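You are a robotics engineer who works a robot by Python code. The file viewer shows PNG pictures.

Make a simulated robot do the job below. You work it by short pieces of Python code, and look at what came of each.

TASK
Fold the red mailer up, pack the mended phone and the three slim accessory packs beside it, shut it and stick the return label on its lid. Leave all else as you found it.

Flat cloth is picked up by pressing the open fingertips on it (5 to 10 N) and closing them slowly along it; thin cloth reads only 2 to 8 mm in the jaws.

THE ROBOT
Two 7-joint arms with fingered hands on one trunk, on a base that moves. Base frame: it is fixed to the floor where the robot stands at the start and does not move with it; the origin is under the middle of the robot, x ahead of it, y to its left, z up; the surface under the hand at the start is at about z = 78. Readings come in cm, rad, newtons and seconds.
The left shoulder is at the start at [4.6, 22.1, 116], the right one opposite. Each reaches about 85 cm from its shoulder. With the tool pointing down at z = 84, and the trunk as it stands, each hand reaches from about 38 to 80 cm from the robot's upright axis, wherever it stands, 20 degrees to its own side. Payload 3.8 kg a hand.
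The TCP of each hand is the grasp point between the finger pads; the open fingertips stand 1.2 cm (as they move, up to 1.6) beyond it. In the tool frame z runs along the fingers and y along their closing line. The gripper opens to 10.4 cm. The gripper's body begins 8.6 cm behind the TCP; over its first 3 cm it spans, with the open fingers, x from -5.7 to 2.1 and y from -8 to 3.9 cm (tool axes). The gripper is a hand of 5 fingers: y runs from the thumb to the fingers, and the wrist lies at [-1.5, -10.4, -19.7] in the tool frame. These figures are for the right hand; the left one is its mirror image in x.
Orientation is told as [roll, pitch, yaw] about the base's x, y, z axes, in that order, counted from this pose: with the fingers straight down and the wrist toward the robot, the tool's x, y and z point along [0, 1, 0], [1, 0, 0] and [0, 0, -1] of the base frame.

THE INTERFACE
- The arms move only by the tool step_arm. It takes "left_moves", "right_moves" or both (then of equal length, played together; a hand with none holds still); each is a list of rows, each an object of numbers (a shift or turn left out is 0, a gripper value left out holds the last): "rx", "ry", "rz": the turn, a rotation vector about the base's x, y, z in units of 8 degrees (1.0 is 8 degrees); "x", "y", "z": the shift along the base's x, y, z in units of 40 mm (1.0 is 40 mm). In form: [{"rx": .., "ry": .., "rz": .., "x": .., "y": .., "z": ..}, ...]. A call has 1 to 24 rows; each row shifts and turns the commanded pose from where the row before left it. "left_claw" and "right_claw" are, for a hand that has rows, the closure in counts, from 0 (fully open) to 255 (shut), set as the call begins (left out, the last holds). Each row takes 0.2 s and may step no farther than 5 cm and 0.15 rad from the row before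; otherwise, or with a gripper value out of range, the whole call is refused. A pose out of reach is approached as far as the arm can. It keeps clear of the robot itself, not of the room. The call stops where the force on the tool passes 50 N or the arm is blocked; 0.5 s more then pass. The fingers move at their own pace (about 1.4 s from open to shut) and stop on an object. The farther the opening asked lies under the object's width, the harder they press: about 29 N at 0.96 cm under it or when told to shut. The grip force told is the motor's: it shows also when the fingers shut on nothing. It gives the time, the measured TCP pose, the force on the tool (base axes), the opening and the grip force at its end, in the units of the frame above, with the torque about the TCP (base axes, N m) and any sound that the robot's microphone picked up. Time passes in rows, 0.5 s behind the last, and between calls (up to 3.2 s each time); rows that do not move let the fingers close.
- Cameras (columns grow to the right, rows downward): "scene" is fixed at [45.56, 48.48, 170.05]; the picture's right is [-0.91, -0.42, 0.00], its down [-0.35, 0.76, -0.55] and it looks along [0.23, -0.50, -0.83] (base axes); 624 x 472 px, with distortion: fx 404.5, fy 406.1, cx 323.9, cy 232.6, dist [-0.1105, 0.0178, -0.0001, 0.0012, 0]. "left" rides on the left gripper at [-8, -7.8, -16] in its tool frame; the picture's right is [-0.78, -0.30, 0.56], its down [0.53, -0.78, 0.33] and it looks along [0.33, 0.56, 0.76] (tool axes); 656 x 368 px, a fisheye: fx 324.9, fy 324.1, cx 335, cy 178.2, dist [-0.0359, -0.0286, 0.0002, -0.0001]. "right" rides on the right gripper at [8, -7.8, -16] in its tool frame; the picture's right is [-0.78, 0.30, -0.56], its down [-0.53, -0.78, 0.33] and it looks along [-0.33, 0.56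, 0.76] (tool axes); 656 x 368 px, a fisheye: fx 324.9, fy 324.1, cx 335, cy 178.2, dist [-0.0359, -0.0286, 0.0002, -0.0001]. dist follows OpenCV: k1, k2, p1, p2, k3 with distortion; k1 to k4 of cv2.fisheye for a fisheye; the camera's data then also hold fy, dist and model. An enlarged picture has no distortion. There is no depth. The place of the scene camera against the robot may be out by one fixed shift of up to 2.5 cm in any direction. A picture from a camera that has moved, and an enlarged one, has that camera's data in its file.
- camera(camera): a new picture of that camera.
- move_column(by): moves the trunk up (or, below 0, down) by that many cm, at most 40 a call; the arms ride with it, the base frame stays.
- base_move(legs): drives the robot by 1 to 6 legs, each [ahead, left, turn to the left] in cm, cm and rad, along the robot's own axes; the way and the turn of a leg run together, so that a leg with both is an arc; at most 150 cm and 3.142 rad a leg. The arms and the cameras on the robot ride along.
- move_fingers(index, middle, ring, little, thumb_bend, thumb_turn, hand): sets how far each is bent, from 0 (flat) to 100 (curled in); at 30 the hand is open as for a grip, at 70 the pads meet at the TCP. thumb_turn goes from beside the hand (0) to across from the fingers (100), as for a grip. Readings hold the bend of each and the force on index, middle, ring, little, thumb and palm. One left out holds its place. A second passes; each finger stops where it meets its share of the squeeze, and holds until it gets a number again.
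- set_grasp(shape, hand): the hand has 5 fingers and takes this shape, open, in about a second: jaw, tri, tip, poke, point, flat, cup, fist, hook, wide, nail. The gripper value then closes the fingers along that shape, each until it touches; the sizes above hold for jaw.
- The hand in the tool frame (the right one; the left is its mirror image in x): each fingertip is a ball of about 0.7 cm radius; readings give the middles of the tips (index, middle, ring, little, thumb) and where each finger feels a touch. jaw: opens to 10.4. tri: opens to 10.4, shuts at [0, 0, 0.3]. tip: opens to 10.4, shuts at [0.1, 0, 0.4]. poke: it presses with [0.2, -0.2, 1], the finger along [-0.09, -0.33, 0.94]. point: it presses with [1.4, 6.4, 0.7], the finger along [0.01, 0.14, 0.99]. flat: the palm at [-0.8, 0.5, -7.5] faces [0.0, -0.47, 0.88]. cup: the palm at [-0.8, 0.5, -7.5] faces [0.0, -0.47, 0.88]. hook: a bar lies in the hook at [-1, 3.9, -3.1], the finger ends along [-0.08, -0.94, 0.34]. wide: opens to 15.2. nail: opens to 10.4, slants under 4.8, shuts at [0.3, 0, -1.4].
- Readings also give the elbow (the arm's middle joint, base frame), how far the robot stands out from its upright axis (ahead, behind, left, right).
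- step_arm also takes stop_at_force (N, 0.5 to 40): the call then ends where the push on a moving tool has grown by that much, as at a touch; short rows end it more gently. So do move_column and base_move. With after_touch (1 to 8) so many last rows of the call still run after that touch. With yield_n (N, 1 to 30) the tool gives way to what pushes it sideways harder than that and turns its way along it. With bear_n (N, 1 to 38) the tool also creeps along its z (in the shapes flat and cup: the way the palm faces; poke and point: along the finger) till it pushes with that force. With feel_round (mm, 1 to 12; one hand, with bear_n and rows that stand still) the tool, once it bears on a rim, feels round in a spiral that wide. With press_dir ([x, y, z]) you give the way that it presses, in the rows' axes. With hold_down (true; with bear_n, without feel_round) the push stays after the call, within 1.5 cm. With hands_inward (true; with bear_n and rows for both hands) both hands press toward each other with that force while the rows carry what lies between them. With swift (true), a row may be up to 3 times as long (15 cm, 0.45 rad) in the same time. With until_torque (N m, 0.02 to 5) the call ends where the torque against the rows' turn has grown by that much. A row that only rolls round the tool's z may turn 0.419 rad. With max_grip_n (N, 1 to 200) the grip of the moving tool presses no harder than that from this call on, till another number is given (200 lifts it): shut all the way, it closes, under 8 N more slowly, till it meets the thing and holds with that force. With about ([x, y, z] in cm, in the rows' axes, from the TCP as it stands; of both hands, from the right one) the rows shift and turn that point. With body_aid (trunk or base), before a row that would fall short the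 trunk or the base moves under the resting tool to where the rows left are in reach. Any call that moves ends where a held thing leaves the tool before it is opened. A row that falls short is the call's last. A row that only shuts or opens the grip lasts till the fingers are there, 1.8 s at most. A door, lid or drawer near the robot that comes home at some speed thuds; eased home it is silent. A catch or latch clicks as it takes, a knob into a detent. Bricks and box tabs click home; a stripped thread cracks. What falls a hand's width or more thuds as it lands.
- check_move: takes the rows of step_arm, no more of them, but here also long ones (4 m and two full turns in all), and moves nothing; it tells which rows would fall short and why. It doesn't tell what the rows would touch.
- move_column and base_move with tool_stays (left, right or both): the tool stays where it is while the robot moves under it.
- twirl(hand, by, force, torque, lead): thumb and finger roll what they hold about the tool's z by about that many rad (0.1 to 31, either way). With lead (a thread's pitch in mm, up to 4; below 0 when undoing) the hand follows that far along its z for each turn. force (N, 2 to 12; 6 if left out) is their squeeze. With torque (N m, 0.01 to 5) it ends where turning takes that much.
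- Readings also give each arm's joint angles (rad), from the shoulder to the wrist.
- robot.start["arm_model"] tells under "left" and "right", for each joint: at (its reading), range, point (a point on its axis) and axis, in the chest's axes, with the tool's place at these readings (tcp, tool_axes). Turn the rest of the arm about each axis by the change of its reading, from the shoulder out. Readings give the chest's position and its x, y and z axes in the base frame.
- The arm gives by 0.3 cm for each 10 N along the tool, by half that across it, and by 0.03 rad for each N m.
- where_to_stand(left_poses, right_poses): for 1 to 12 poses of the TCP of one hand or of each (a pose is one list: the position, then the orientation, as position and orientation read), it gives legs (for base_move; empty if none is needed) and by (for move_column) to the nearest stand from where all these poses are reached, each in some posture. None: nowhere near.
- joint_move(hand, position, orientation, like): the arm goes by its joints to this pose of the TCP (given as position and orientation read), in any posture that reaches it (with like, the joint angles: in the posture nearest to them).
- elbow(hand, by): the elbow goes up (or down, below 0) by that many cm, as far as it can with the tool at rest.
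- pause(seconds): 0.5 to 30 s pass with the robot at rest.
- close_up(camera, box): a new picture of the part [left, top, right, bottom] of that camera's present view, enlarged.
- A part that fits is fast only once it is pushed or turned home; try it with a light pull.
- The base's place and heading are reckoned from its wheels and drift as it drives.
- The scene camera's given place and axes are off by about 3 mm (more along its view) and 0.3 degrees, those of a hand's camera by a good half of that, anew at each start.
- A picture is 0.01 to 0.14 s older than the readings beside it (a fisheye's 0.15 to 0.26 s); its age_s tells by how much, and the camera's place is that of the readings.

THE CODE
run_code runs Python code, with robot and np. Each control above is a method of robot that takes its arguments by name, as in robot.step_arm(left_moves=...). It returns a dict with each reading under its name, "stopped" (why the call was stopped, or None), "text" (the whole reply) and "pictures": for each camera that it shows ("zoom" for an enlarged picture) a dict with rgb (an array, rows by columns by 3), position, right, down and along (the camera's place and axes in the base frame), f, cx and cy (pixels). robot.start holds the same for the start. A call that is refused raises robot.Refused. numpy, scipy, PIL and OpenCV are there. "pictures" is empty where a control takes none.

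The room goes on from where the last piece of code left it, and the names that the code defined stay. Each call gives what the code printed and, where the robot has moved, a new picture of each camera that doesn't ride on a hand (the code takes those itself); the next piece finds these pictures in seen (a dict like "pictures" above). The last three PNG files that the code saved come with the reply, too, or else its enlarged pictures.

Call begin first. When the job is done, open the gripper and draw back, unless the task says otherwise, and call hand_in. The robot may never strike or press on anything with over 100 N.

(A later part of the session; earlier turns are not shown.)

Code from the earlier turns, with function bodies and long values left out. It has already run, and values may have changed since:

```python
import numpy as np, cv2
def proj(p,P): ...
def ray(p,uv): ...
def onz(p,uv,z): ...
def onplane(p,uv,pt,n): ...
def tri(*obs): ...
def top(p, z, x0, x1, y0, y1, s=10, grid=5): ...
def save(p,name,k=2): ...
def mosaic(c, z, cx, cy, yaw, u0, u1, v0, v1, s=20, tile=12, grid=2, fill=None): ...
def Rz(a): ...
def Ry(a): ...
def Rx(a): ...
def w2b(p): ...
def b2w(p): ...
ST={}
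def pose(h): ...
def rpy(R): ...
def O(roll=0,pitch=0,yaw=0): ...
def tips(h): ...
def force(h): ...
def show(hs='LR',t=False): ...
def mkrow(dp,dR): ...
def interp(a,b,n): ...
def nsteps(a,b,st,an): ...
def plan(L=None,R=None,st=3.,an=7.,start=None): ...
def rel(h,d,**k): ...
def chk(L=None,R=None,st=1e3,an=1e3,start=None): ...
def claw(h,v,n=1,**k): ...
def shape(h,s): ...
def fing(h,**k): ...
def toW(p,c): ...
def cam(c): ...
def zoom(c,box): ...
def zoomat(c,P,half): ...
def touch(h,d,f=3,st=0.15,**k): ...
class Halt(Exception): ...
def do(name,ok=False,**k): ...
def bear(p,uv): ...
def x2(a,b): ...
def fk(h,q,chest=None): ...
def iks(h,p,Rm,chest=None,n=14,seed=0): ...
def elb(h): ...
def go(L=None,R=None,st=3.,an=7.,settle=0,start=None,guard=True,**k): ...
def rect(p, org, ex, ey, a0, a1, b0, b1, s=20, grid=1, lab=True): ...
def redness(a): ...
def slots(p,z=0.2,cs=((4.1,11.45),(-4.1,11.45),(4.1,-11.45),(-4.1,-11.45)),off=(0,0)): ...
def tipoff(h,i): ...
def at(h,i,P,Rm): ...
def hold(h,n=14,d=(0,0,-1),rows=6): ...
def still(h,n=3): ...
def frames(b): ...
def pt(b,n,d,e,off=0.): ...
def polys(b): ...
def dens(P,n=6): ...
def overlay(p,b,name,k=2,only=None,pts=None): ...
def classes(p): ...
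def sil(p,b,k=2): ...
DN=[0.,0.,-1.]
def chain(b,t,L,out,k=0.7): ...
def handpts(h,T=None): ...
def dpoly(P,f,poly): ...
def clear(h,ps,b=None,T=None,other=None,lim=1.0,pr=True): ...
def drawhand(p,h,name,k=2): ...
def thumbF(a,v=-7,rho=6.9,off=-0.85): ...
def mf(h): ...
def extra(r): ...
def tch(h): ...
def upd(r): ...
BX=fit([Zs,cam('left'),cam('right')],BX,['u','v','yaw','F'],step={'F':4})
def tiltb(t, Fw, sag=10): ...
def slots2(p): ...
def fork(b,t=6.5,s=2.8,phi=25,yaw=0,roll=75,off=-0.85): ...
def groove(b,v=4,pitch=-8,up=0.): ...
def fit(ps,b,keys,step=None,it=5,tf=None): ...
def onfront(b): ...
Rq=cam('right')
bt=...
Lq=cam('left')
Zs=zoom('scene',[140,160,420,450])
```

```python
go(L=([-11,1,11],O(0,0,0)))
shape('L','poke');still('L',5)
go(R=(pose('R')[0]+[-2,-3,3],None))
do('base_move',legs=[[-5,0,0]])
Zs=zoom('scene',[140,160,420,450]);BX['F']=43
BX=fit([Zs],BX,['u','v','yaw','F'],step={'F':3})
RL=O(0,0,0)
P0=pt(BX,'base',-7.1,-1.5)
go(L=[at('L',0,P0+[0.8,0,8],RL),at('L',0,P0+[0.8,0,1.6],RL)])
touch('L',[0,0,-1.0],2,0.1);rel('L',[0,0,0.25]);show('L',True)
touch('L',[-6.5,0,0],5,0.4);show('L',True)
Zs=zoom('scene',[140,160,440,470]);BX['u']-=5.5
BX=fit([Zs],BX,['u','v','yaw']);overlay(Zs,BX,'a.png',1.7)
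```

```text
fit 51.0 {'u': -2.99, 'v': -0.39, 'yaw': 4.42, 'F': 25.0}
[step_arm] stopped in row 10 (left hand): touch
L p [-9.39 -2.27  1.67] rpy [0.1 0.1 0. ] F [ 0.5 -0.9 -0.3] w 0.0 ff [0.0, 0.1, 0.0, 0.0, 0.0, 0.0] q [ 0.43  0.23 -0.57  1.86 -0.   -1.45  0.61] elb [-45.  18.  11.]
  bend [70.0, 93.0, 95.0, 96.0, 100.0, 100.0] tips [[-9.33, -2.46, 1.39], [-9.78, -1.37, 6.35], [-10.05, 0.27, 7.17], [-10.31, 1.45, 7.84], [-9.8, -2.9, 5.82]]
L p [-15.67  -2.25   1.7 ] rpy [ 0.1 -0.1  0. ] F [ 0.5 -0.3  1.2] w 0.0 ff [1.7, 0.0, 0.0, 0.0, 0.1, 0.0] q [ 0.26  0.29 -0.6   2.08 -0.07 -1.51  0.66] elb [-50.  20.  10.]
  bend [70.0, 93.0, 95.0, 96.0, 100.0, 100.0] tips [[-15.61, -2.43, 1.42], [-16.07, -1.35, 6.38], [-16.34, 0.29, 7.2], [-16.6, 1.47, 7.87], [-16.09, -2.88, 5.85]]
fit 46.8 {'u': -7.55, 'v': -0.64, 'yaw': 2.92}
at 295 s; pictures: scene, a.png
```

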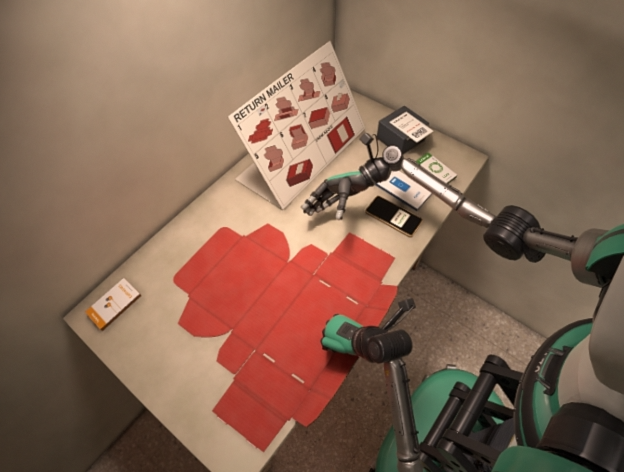

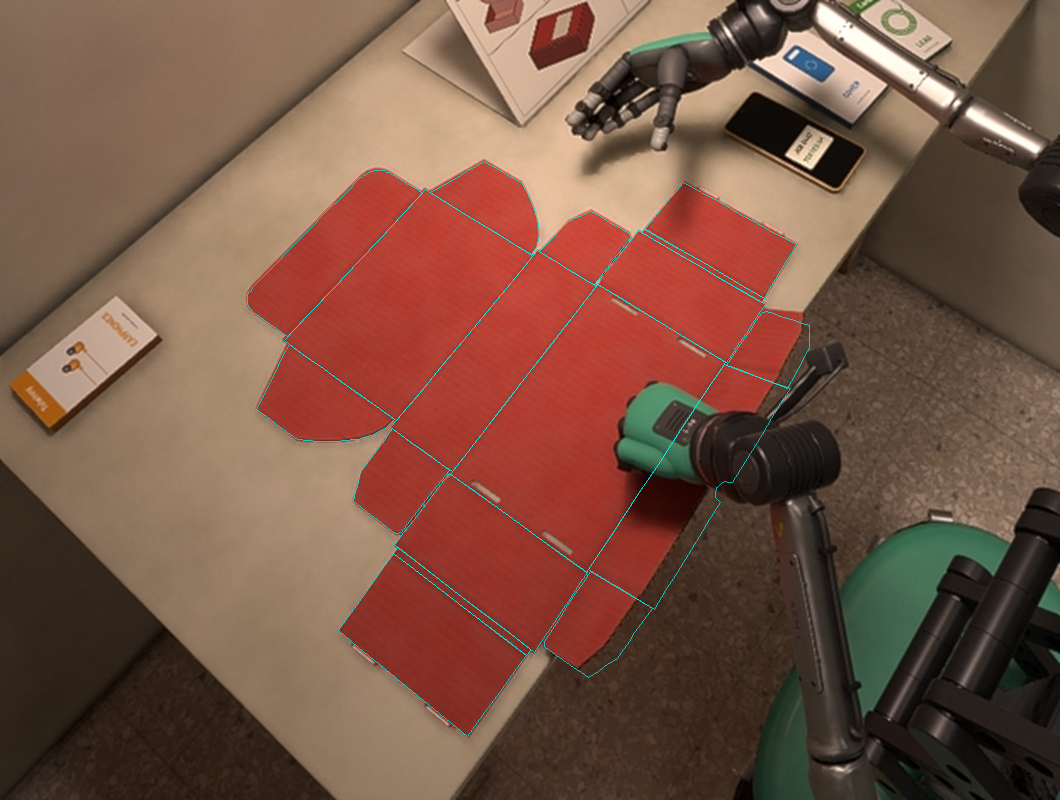

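```python
BX['F']=43
touch('L',[-4.3,0,0],5,0.4)
do('base_move',legs=[[-3,0,0]],stop_at_force=6);show(t=True)
Zs=zoom('scene',[150,180,450,472]);BX['u']-=7.3
BX=fit([Zs],BX,['u','v','yaw']);overlay(Zs,BX,'a.png',1.7);overlay(cam('left'),BX,'b.png');overlay(cam('right'),BX,'c.png')
```

```text
L p [-23.14  -2.26   1.68] rpy [ 0.1 -0.1  0. ] F [ 0.  -0.1  0. ] w 0.0 ff [0.5, 0.0, 0.0, 0.0, 0.0, 0.0] q [ 0.15  0.33 -0.63  2.22 -0.13 -1.53  0.7 ] elb [-55.  21.  10.]
  bend [69.0, 93.0, 95.0, 96.0, 100.0, 100.0] tips [[-22.79, -2.49, 1.26], [-23.54, -1.36, 6.36], [-23.81, 0.28, 7.18], [-24.07, 1.45, 7.85], [-23.55, -2.89, 5.83]]
R p [  3.32 -22.87  11.2 ] rpy [75.  25.   0.2] F [-0.9 -0.4  0.8] w 9.86 ff [0.1, 0.0, 0.0, 0.1, 0.1, 0.0] q [ 0.9   0.27 -0.13  0.88  1.33 -1.19  0.5 ] elb [-37. -39.  20.]
  bend [31.0, 30.0, 30.0, 30.0, 33.0, 97.0] tips [[8.59, -22.32, 9.24], [8.2, -22.77, 7.63], [7.5, -23.41, 6.32], [7.03, -25.81, 5.48], [-2.12, -22.69, 13.72]]
fit 29.7 {'u': -14.91, 'v': -0.95, 'yaw': 0.67}
at 300 s; pictures: scene, a.png, b.png, c.png
```

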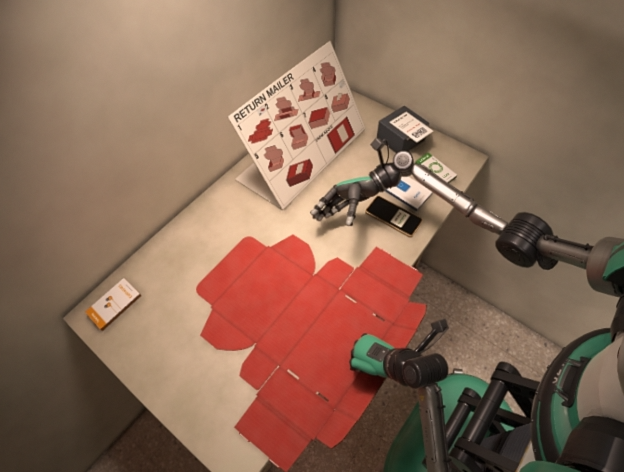

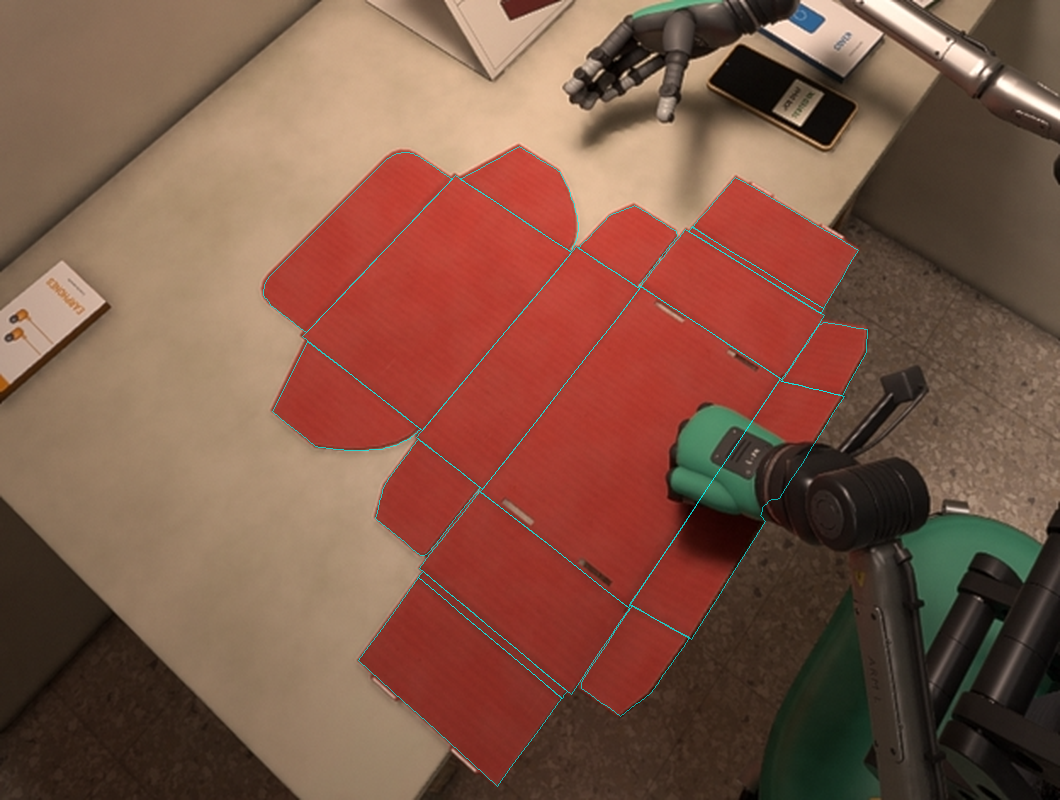

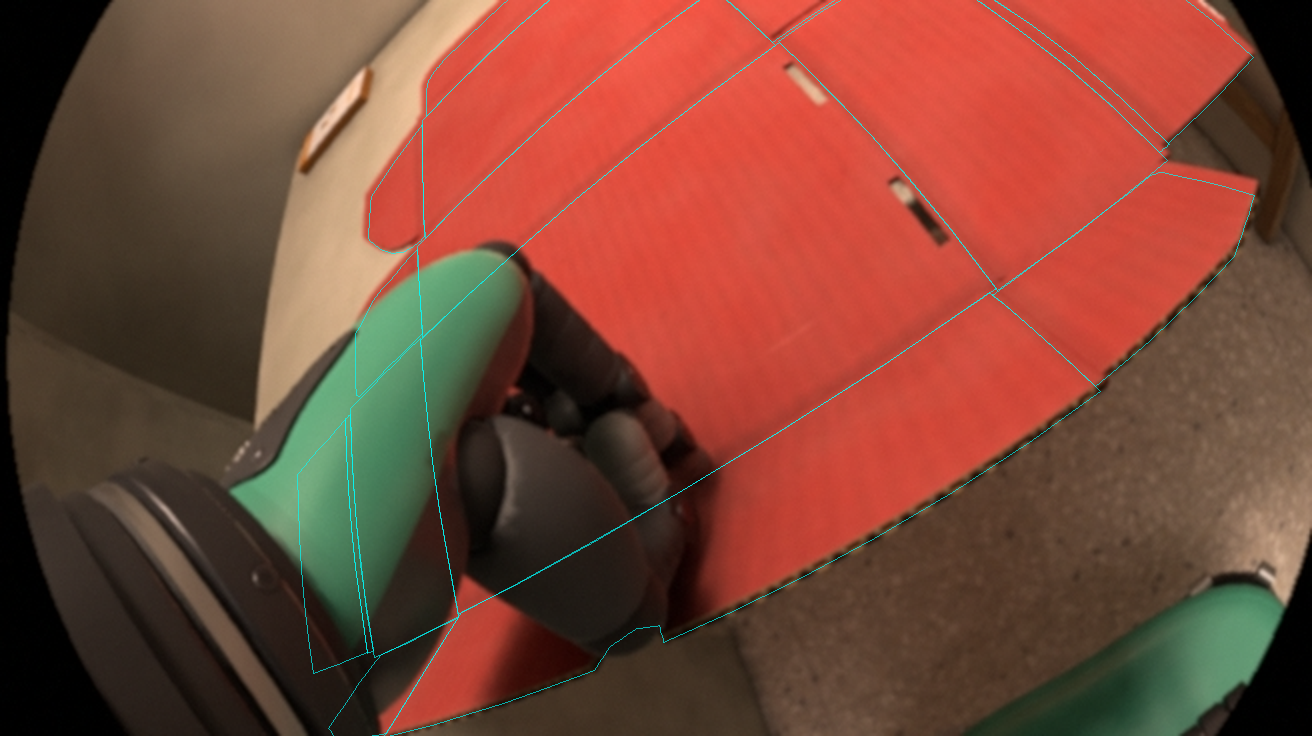

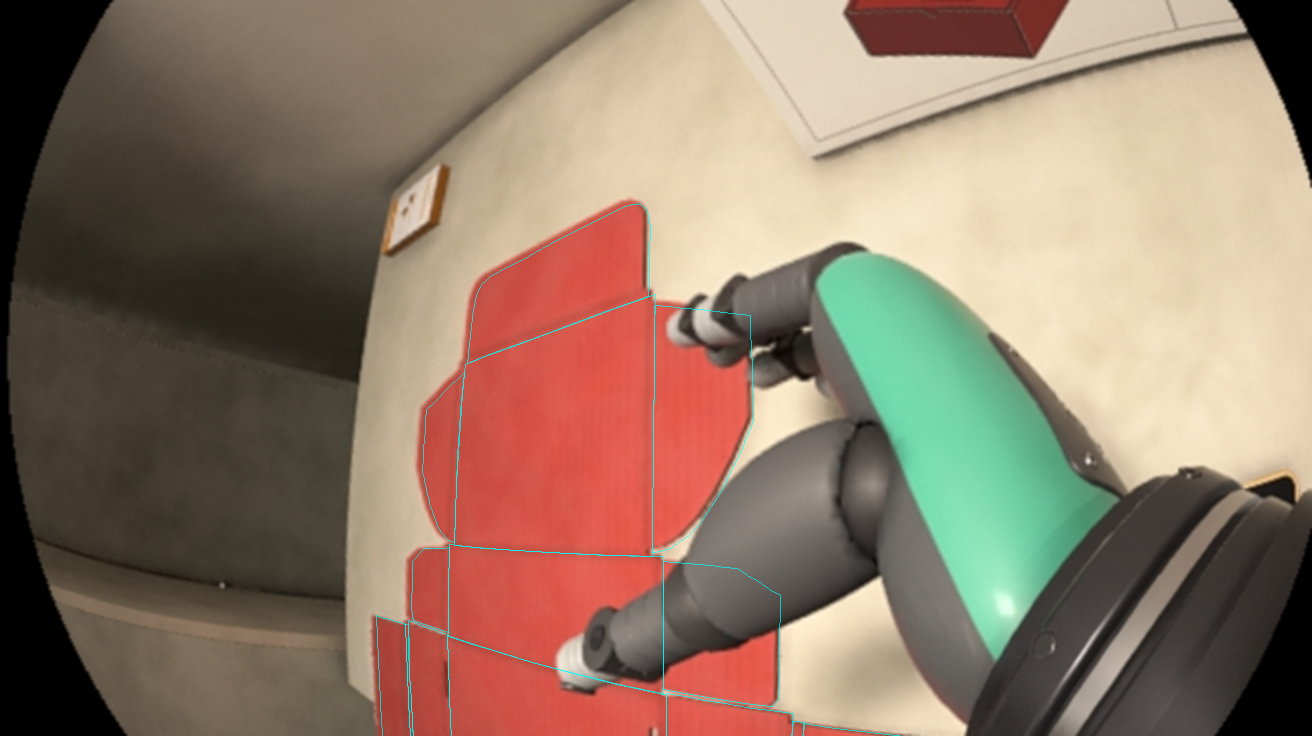

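```python
BX['u']=-14.75
E=np.array([-17.95,0,-0.1]);T0=tips('L')[0]
def seesaw(t,sag=11,ls=5):
    b=dict(BX);c=Ry(-t)@(np.array([b['u'],0,b['z']])-E)+E;b.update(u=c[0],z=c[2],tilt=-t,K=-sag,lid=-ls);return b
go(R=(pose('R')[0]+[-1,-1,-3],None))
for t in (8,16,24):
    go(L=at('L',0,Ry(-t)@(T0-E-[0,0,0.15])+E,RL),st=0.2,settle=3,stop_at_force=10);print(t,mf('L'),tch('L'),ST['left_finger forces'])
Zs=zoom('scene',[150,180,450,472]);Rq=cam('right')
def onedge(b):
    b=dict(b);b['z']=-0.1+0.2/np.cos(np.radians(b['tilt']))+(b['u']-E[0])*np.tan(np.radians(-b['tilt']));return b
bt=fit([Zs,Rq],seesaw(22),['u','v','yaw','tilt','K','lid','tuck','sR','sL'],step={'K':2,'lid':2,'tuck':4,'tilt':1,'sR':3,'sL':3},tf=onedge)
overlay(Zs,bt,'a.png',1.7);overlay(Rq,bt,'b.png');print(pt(bt,'fR',6,6.5),pt(bt,'fR',0,6.5))
```

```text
8 [1.3  0.53 2.3 ] [(0, [-23.1, -2.6, 0.0])] [2.6, 0.0, 0.0, 0.1, 0.0, 0.0]
16 [-0.58 -0.42  1.94] [(0, [-22.4, -2.5, -1.2])] [2.3, 0.0, 0.0, 0.1, 0.0, 0.0]
24 [-0.1  -0.37  2.27] [(0, [-22.4, -2.7, -1.5])] [1.9, 0.0, 0.0, 0.0, 0.0, 0.0]
fit 54.1 {'u': -15.56, 'v': -0.82, 'yaw': 1.17, 'tilt': -28.38, 'K': -11.0, 'lid': 5.0, 'tuck': 1.75, 'sR': 2.44, 'sL': 0.0}
[  4.96 -17.41   9.89] [  4.84 -11.41   9.89]
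at 306 s; pictures: scene, a.png, b.png
```

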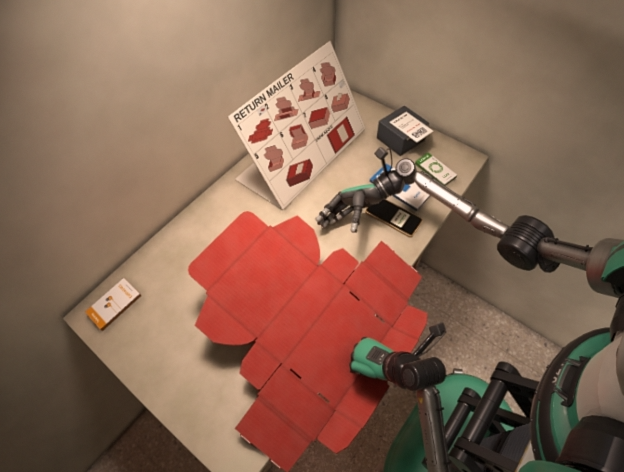

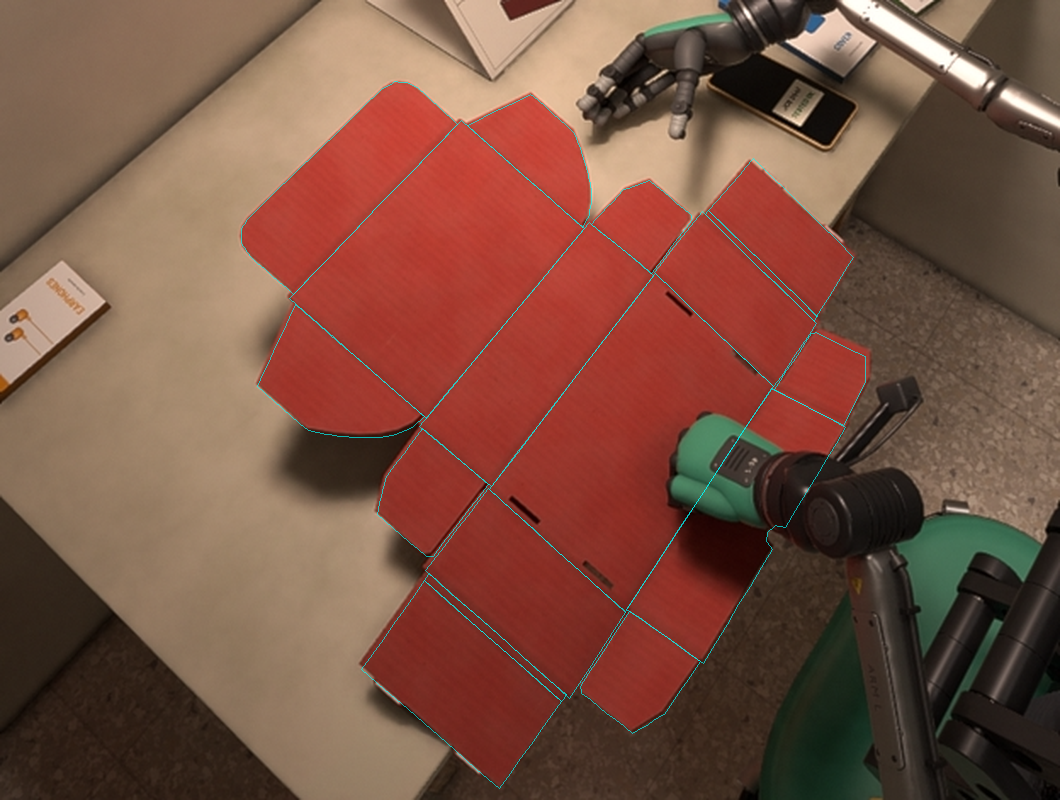

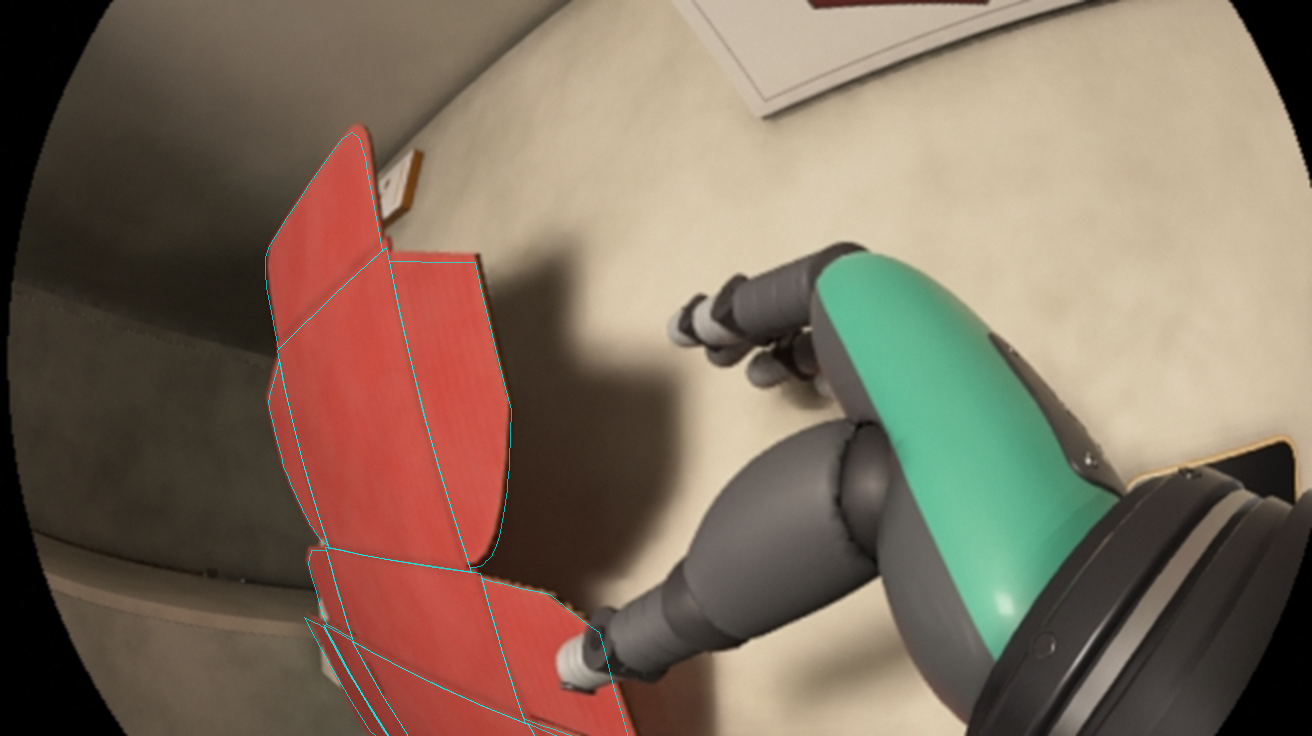

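```python
w=[fork(bt,s=9.5,t=7,off=-1.9),fork(bt,s=2.8,t=7,off=-1.9)]
for x in w: clear('R',x,bt,other=pose('L'))
go(R=w,st=1.2,stop_at_force=4);show('R',True)
for t in (18,12,6,0):
    go(L=at('L',0,Ry(-t)@(T0-E+[0.03*(24-t),0,0.2])+E,RL),st=0.3,settle=2,stop_at_force=10);print(t,mf('L'),tch('L'),tch('R'))
rel('L',[0.5,0,4])
Zs=zoom('scene',[150,180,450,472]);Rq=cam('right')
bt=fit([Zs,Rq],dict(seesaw(16),K=5,lid=3),['u','v','yaw','tilt','K','lid','tuck','fR'],step={'K':2,'lid':2,'tuck':4,'tilt':1,'fR':3},tf=onedge)
overlay(Zs,bt,'a.png',1.7);overlay(Rq,bt,'b.png')
```

```text
R [  0.9 -21.4  10.3] 
    R [  0.8 -14.7  10.3] fR/idx1:0.13 fR/idx2:0.21 fR/idx3:0.94
R p [  0.86 -14.78  10.36] rpy [75.1 25.   0.2] F [-0.2  0.5 -1.1] w 9.66 ff [0.4, 0.0, 0.1, 0.0, 0.0, 0.0] q [ 0.75  0.21 -0.22  1.14  1.25 -1.08  0.69] elb [-40. -37.  16.]
  bend [31.0, 30.0, 30.0, 30.0, 33.0, 97.0] tips [[6.33, -14.34, 8.32], [5.74, -14.68, 6.79], [5.04, -15.31, 5.48], [4.56, -17.71, 4.63], [-4.57, -14.6, 12.89]]
18 [-0.52  0.09  0.17] [] []
12 [0.11 0.   0.08] [] []
6 [-0.15 -0.74 -0.34] [] []
0 [0.18 0.41 0.26] [] []
fit 35.8 {'u': -21.05, 'v': -0.39, 'yaw': 9.68, 'tilt': 4.12, 'K': 4.62, 'lid': 1.75, 'tuck': -0.75, 'fR': 2.62}
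at 317 s; pictures: scene, a.png, b.png
```

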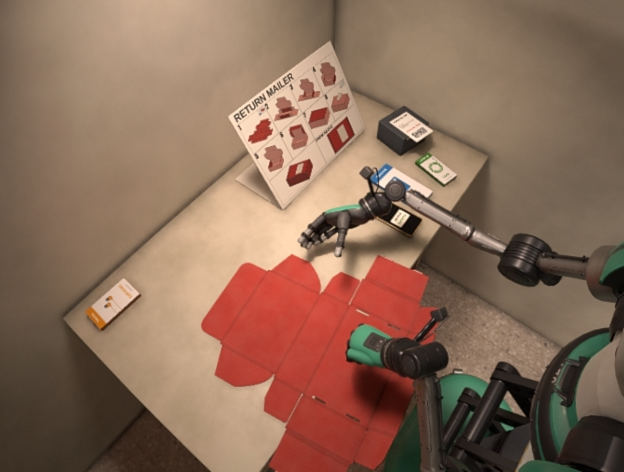

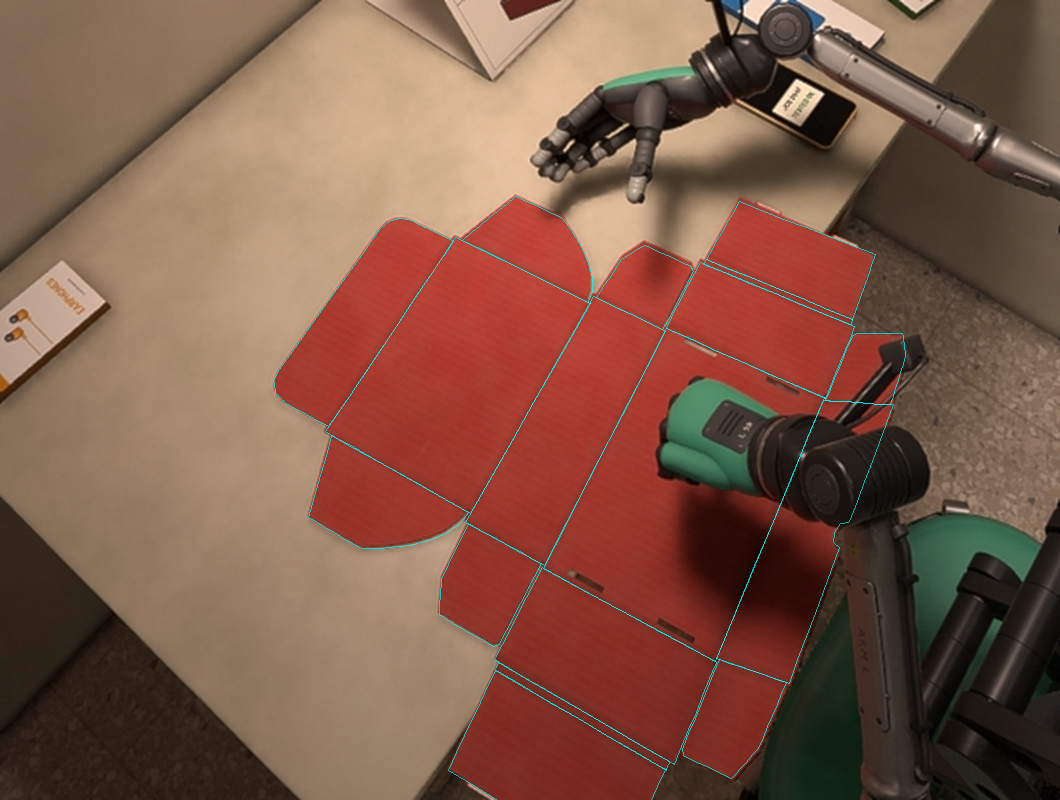

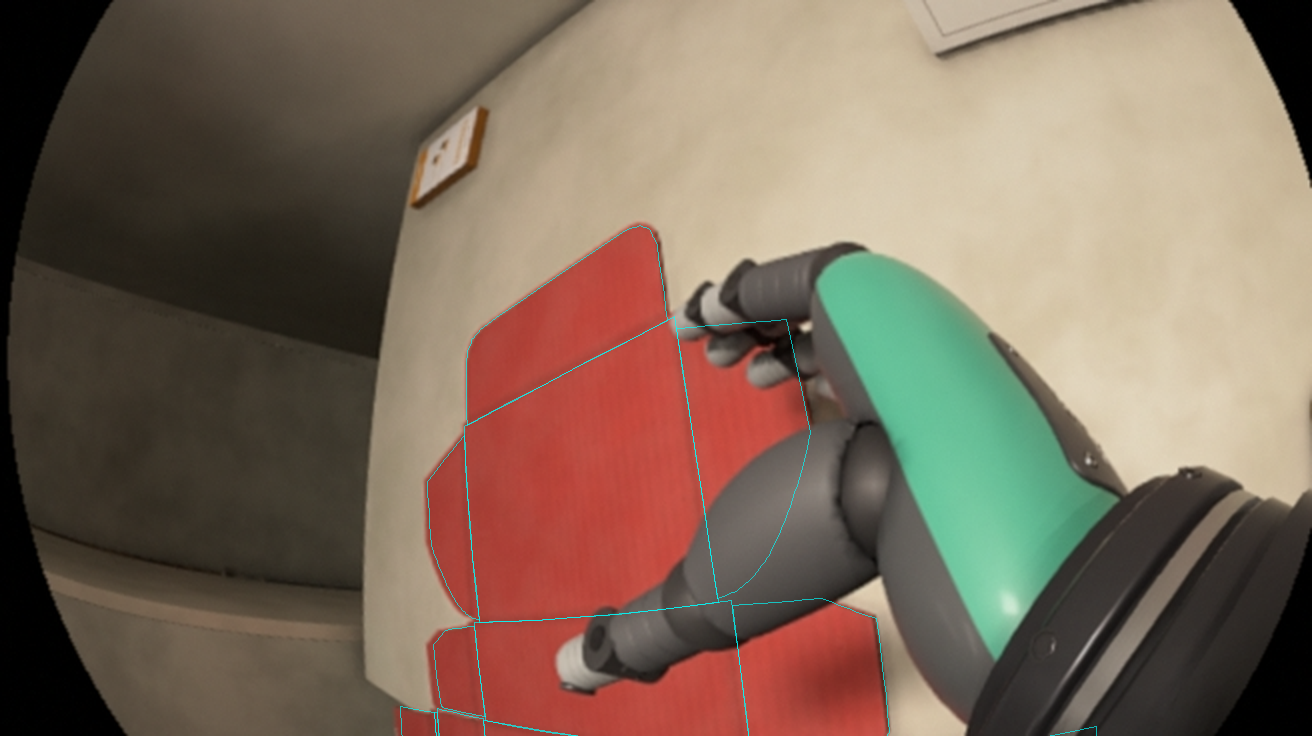

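```python
go(L=(pose('L')[0]+[1,0,7],None),R=(pose('R')[0]+[-2,-4,5],None))
shape('R','poke')
RL=O(0,0,0);RR=O(0,0,0)
go(R=([-2,-16,12],RR));still('R',3)
Zs=zoom('scene',[150,180,450,472])
BX.update(u=-21,v=-0.4,yaw=9.7);BX=fit([Zs,cam('right')],BX,['u','v','yaw'])
pl=pt(BX,'fL',4.6,1.3);pr=pt(BX,'fR',4.6,1.3);print(pl,pr)
go(L=at('L',0,pl+[0,0,10],RL),R=at('R',0,pr+[0,0,10],RR));show()
go(L=at('L',0,pl+[0,0,1.6],RL),R=at('R',0,pr+[0,0,1.6],RR),st=1.5)
overlay(cam('left'),BX,'a.png');overlay(cam('right'),BX,'b.png')
```

```text
fit 80.8 {'u': -21.0, 'v': -0.46, 'yaw': 9.7}
[-7.12 17.74  0.1 ] [ -1.86 -13.02   0.1 ]
L p [-6.93 18.   10.4 ] rpy [-0.2  0.  -0.1] F [-0.2  0.3 -0.5] w 0.0 ff [0.1, 0.0, 0.0, 0.0, 0.0, 0.0] q [ 0.52  0.43 -0.09  1.83  0.39 -1.52  0.19] elb [-46.  24.  14.]
R p [ -1.97 -13.16  10.29] rpy [-0.1  0.6  0.3] F [-0.1  0.1  0.6] w 0.0 ff [0.0, 0.0, 0.0, 0.1, 0.0, 0.0] q [ 1.05  0.27 -0.89  1.46  0.39 -1.44  0.8 ] elb [-35. -37.  22.]
at 331 s; pictures: scene, a.png, b.png
```

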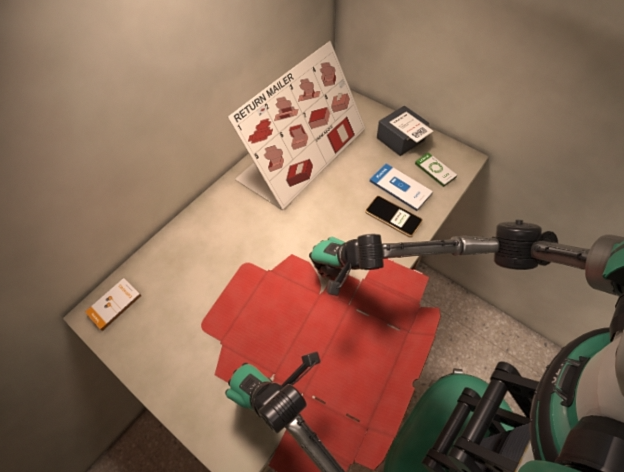

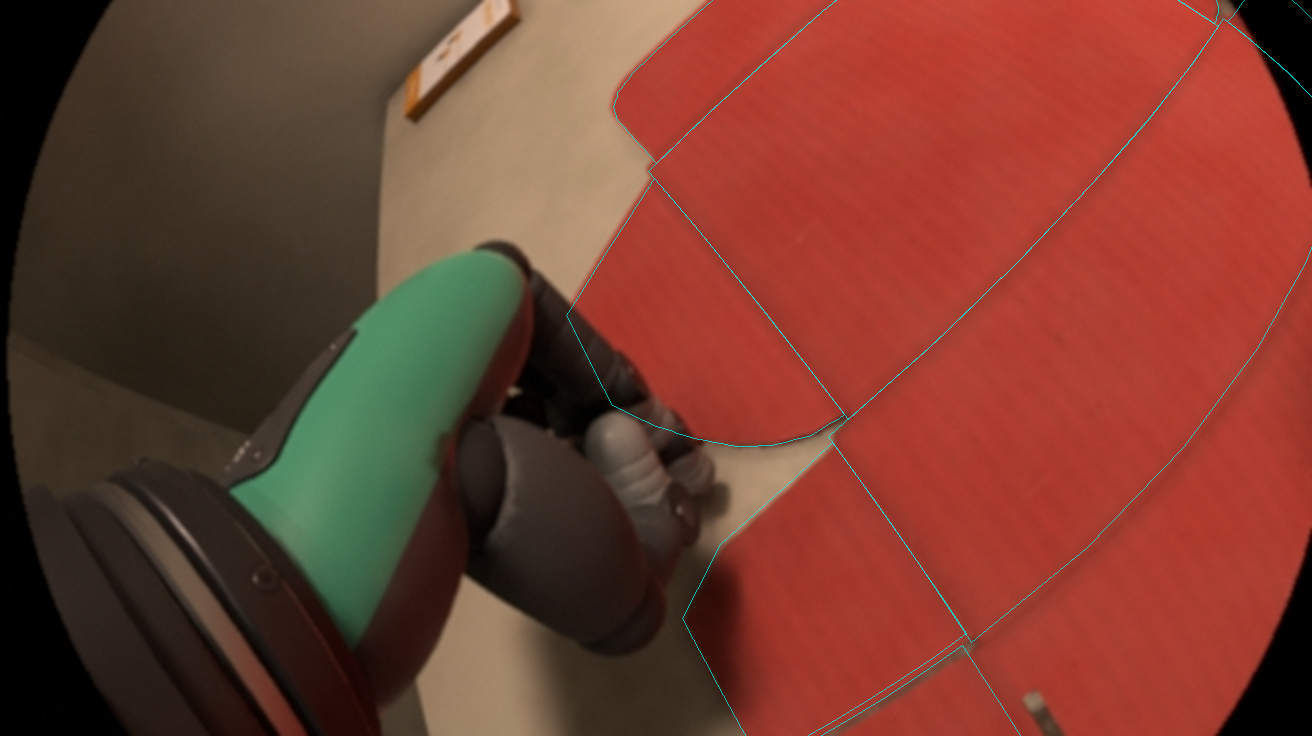

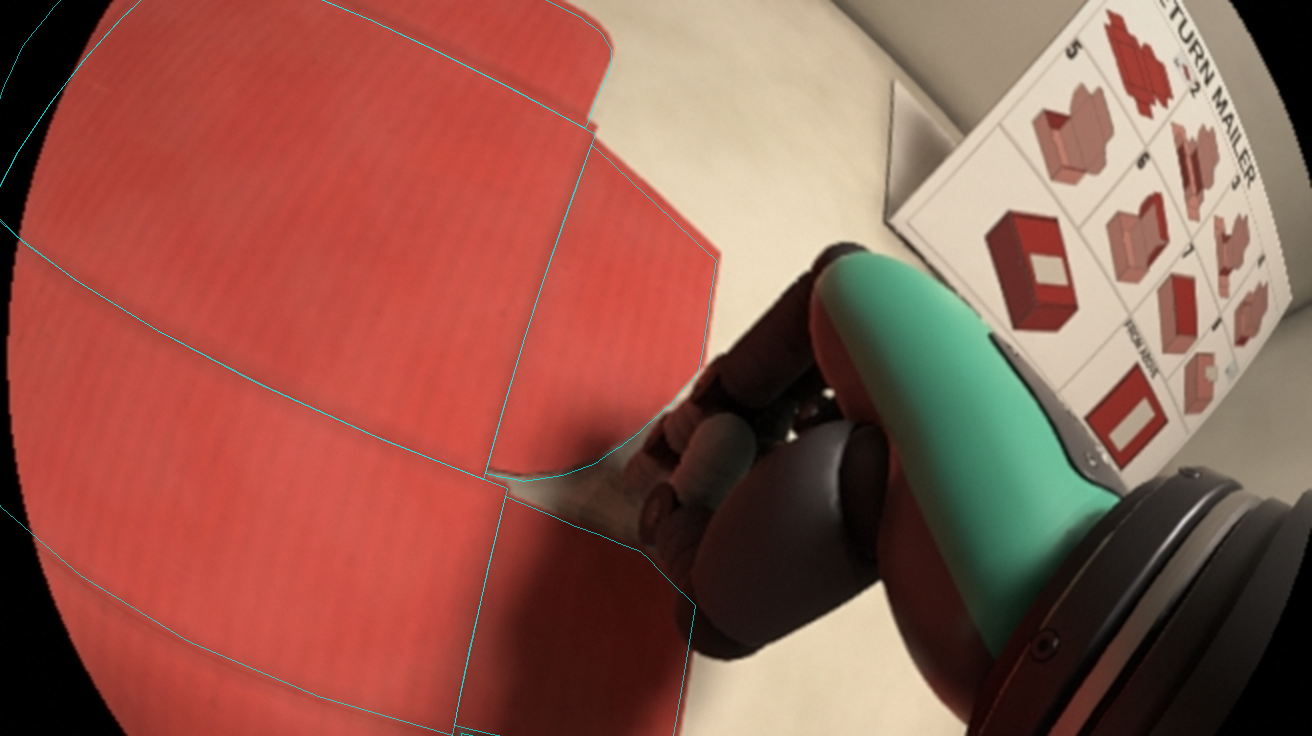

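```python
touch('L',[0,0,-1.4],2,0.1);touch('R',[0,0,-1.4],2,0.1);show(t=True)
bs=[dict(BX,u=BX['u']+(-14.6-BX['u'])*k,v=BX['v']+(-1-BX['v'])*k,yaw=BX['yaw']*(1-k)) for k in (0,0.33,0.66,1)]
zl=tips('L')[0][2];zr=tips('R')[0][2]
r=go(L=[at('L',0,np.r_[pt(b,'fL',4.2,1.75)[:2],zl],RL) for b in bs],R=[at('R',0,np.r_[pt(b,'fR',4.2,1.75)[:2],zr],RR) for b in bs],st=0.45,bear_n=2.5,press_dir=DN,guard=False);show()
Zs=zoom('scene',[150,180,450,472])
BX=fit([Zs,cam('right')],bs[-1],['u','v','yaw']);overlay(Zs,BX,'a.png',1.7)
```

```text
[step_arm] stopped in row 12 (left hand): touch
[step_arm] stopped in row 13 (right hand): touch
L p [-7.26 17.78  1.06] rpy [0.6 0.1 0.1] F [-0.1  0.5  0.4] w 0.0 ff [0.1, 0.1, 0.0, 0.0, 0.0, 0.0] q [ 0.38  0.4  -0.12  1.73  0.32 -1.28  0.18] elb [-49.  24.  12.]
  bend [71.0, 93.0, 95.0, 96.0, 100.0, 100.0] tips [[-7.29, 17.59, 0.75], [-7.65, 18.63, 5.75], [-7.92, 20.26, 6.59], [-8.18, 21.43, 7.27], [-7.68, 17.11, 5.18]]
R p [ -1.78 -13.07   1.08] rpy [ 0.2 -0.2 -0.1] F [-0.1  0.6  0.7] w 0.0 ff [1.0, 0.0, 0.0, 0.1, 0.1, 0.1] q [ 0.94  0.26 -0.96  1.34  0.3  -1.24  0.86] elb [-37. -37.  19.]
  bend [71.0, 93.0, 95.0, 96.0, 100.0, 100.0] tips [[-1.66, -12.87, 0.73], [-2.06, -13.97, 5.75], [-2.53, -15.65, 6.54], [-2.74, -16.86, 7.3], [-2.07, -12.48, 5.11]]
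L p [ 2.5  14.48  1.14] rpy [-0.1  0.   0.1] F [-0.7  0.   3. ] w 0.0 ff [2.6, 0.0, 0.1, 0.0, 0.0, 0.0] q [ 0.74  0.26 -0.24  1.25  0.26 -1.16  0.15] elb [-40.  20.  16.]
R p [  2.23 -16.41   0.99] rpy [0.1 0.1 0.1] F [-0.9  0.4  1.5] w 0.0 ff [2.0, 0.0, 0.0, 0.0, 0.0, 0.0] q [ 1.01  0.24 -0.92  1.15  0.37 -1.13  0.73] elb [-36. -36.  21.]
fit 127.0 {'u': -14.79, 'v': -0.44, 'yaw': -1.75}
at 343 s; pictures: scene, a.png
```

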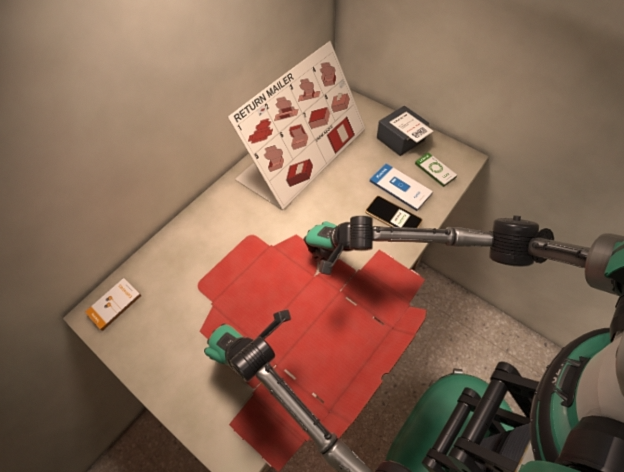

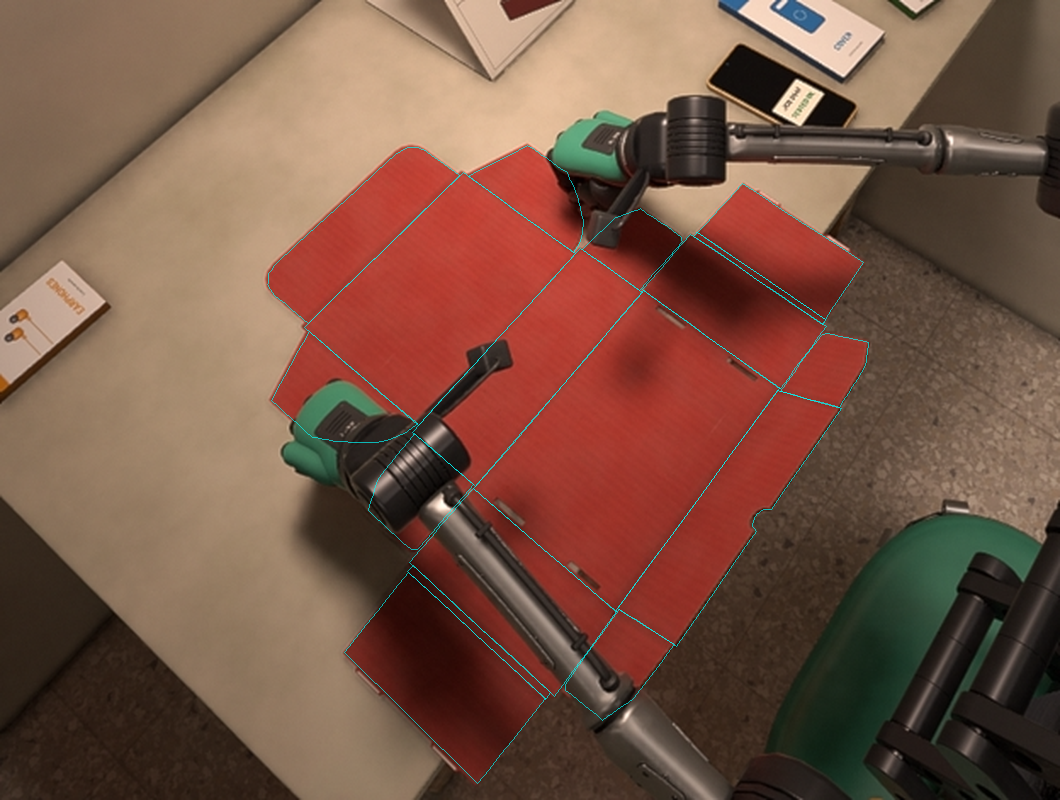

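```python
go(L=(pose('L')[0]+[-1,0,11],None),R=(pose('R')[0]+[-1,-3,11],None))
shape('R','jaw');shape('L','jaw');claw('L',80,n=4)
RL=O(0,0,-2)
P0=pt(BX,'base',-7.1,0)
wl=[at('L',1,P0+[0,0,11],RL),at('L',1,P0+[0,0,1.6],RL)]
print(chk(L=wl+[at('L',1,P0+[0,0,-1],RL)]))
clear('L',at('L',1,P0+[0,0,0.9],RL),BX)
bt=seesaw(19,sag=6,ls=0);print(pt(bt,'fR',3,7))
clear('L',at('L',1,pt(bt,'base',-7.1,0,0.9),RL),bt)
for phi in (35,45,55):
    w=fork(bt,s=3.0,t=7.5,off=-2.0,phi=phi,roll=80);print(phi,end='');clear('R',w,bt,lim=2)
w=[([2,-26,13],O(50,15,0)),fork(bt,s=10,t=7.5,off=-2.0,phi=45,roll=80),fork(bt,s=3,t=7.5,off=-2.0,phi=45,roll=80)]
print(chk(R=w))
go(L=wl[0]);go(L=wl[1],st=1,stop_at_force=3);show('L',True)
overlay(cam('left'),BX,'a.png')
```

```text
every row is in reach | left fingertips at the last pose, as now bent (base frame): [[48.6, 20.6, 77.1], [49.1, 22.2, 77.1], [49.6, 23.7, 77.5], [50.1, 25.3, 78.8], [40.5, 23.3, 77.1]]
    L [-26.2  -1.2   1.4] base/idx3:0.04 base/mid3:0.07 F/th1:0.16 F/mid3:0.31 F/idx3:0.35 base/ring3:0.43 F/th2:0.44 F/ring3:0.59
[  6.19 -15.09   6.95]
    L [-26.3  -1.2   0. ] F/th2:-0.24 F/th3:-0.04 base/idx3:0.01 base/mid3:0.07 F/mid3:0.31 F/idx3:0.32 base/ring3:0.4 F/ring3:0.65 base/mid2:0.92
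35    R [  2.1 -15.6   7.9] fR/idx1:0.67 fR/idx2:0.73 table/lit3:1.05 fR/idx3:1.17 table/ring3:1.66 table/lit2:1.75 table/ring2:1.82
45    R [  2.7 -15.6   8.8] fR/idx1:0.74 fR/idx2:0.82 fR/idx3:1.17 table/lit3:1.57 table/ring3:1.98
55    R [  3.4 -15.6   9.5] fR/idx1:0.82 fR/idx2:0.93 fR/idx3:1.17 fR/mid3:1.93
every row is in reach | right fingertips at the last pose, as now bent (base frame): [[74.1, 1.4, 83.3], [73.0, 1.5, 82.0], [71.9, 1.0, 80.9], [70.3, -0.7, 80.4], [65.6, 3.1, 91.3]]
L p [-26.12  -1.08   2.3 ] rpy [-0.2 -0.1 -2.2] F [-0.6  0.7  0.5] w 7.09 ff [0.0, 0.0, 0.0, 0.0, 0.0, 0.1] q [ 0.04  0.38 -0.59  2.35 -0.13 -1.53  0.65] elb [-58.  22.  10.]
  bend [42.0, 43.0, 42.0, 43.0, 43.0, 99.0] tips [[-21.78, -1.81, 1.92], [-21.82, -0.16, 1.94], [-21.76, 1.46, 2.27], [-21.48, 3.04, 3.54], [-30.37, -0.95, 1.99]]
at 356 s; pictures: scene, a.png
```

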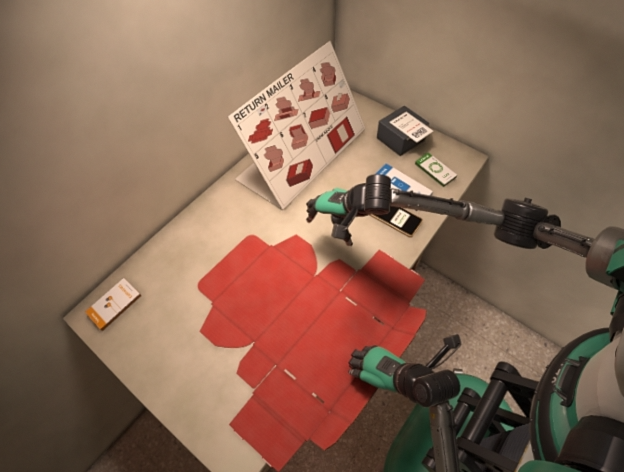

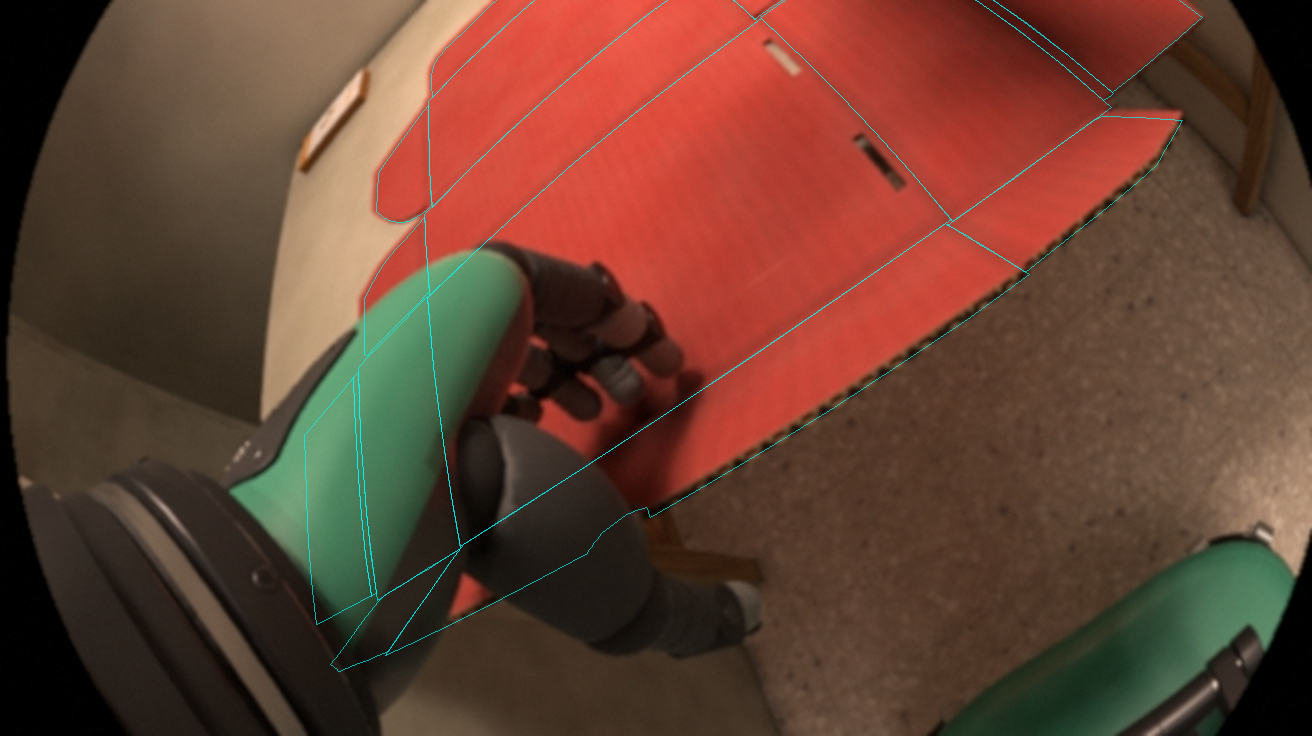

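```python
go(R=w[:2],stop_at_force=5);show('R',True)
T0=pt(BX,'base',-7.1,0,0.85)
for t in (0,7,14,19):
    go(L=at('L',1,Ry(-t)@(T0-E)+E,RL),st=0.2,settle=3,stop_at_force=10);print(t,mf('L'),tch('L'),ST['left_finger forces'])
Zs=zoom('scene',[150,180,450,472]);Rq=cam('right')
bt=fit([Zs,Rq],seesaw(19,6,0),['u','v','yaw','tilt','K','lid'],step={'K':2,'lid':2,'tilt':1},tf=onedge)
overlay(Zs,bt,'a.png',1.7);overlay(Rq,bt,'b.png');print(pt(bt,'fR',6,7.5),pt(bt,'fR',0,7.5))
clear('R',w[2],bt,lim=2)
```

```text
R p [  2.48 -22.52   8.93] rpy [80.  45.3 -0.2] F [-0.4  0.3  0.1] w 10.27 ff [0.1, 0.0, 0.0, 0.1, 0.0, 0.0] q [ 0.95  0.28 -0.21  0.76  1.33 -1.29  0.79] elb [-36. -39.  21.]
  bend [31.0, 30.0, 30.0, 33.0, 33.0, 97.0] tips [[6.91, -22.1, 5.25], [5.75, -22.3, 3.95], [4.88, -22.99, 2.75], [3.67, -25.0, 2.35], [-1.7, -22.22, 13.25]]
0 [-0.08 -0.03  3.06] [(0, [-21.4, -2.3, 0.1]), (1, [-21.8, -0.5, 0.1])] [1.5, 1.8, 0.0, 0.0, 0.1, 0.1]
7 [ 0.19 -0.21  3.15] [(1, [-21.8, -0.4, -0.2])] [0.0, 2.9, 0.0, 0.0, 0.0, 0.0]
14 [0.13 0.03 2.69] [(0, [-21.9, -2.4, -0.9])] [2.6, 0.1, 0.0, 0.0, 0.0, 0.1]
19 [0.08 0.12 2.42] [(0, [-22.0, -2.4, -1.1]), (1, [-22.2, -0.4, -1.2])] [0.6, 1.9, 0.0, 0.1, 0.0, 0.0]
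fit 72.5 {'u': -15.02, 'v': -0.38, 'yaw': -1.75, 'tilt': -18.69, 'K': -4.38, 'lid': 2.0}
[  6.45 -18.04   7.6 ] [  6.63 -12.04   7.6 ]
    R [  2.7 -15.6   8.8] fR/idx1:1.26 fR/idx2:1.41 table/lit3:1.57 fR/idx3:1.72 table/ring3:1.98
at 368 s; pictures: scene, a.png, b.png
```

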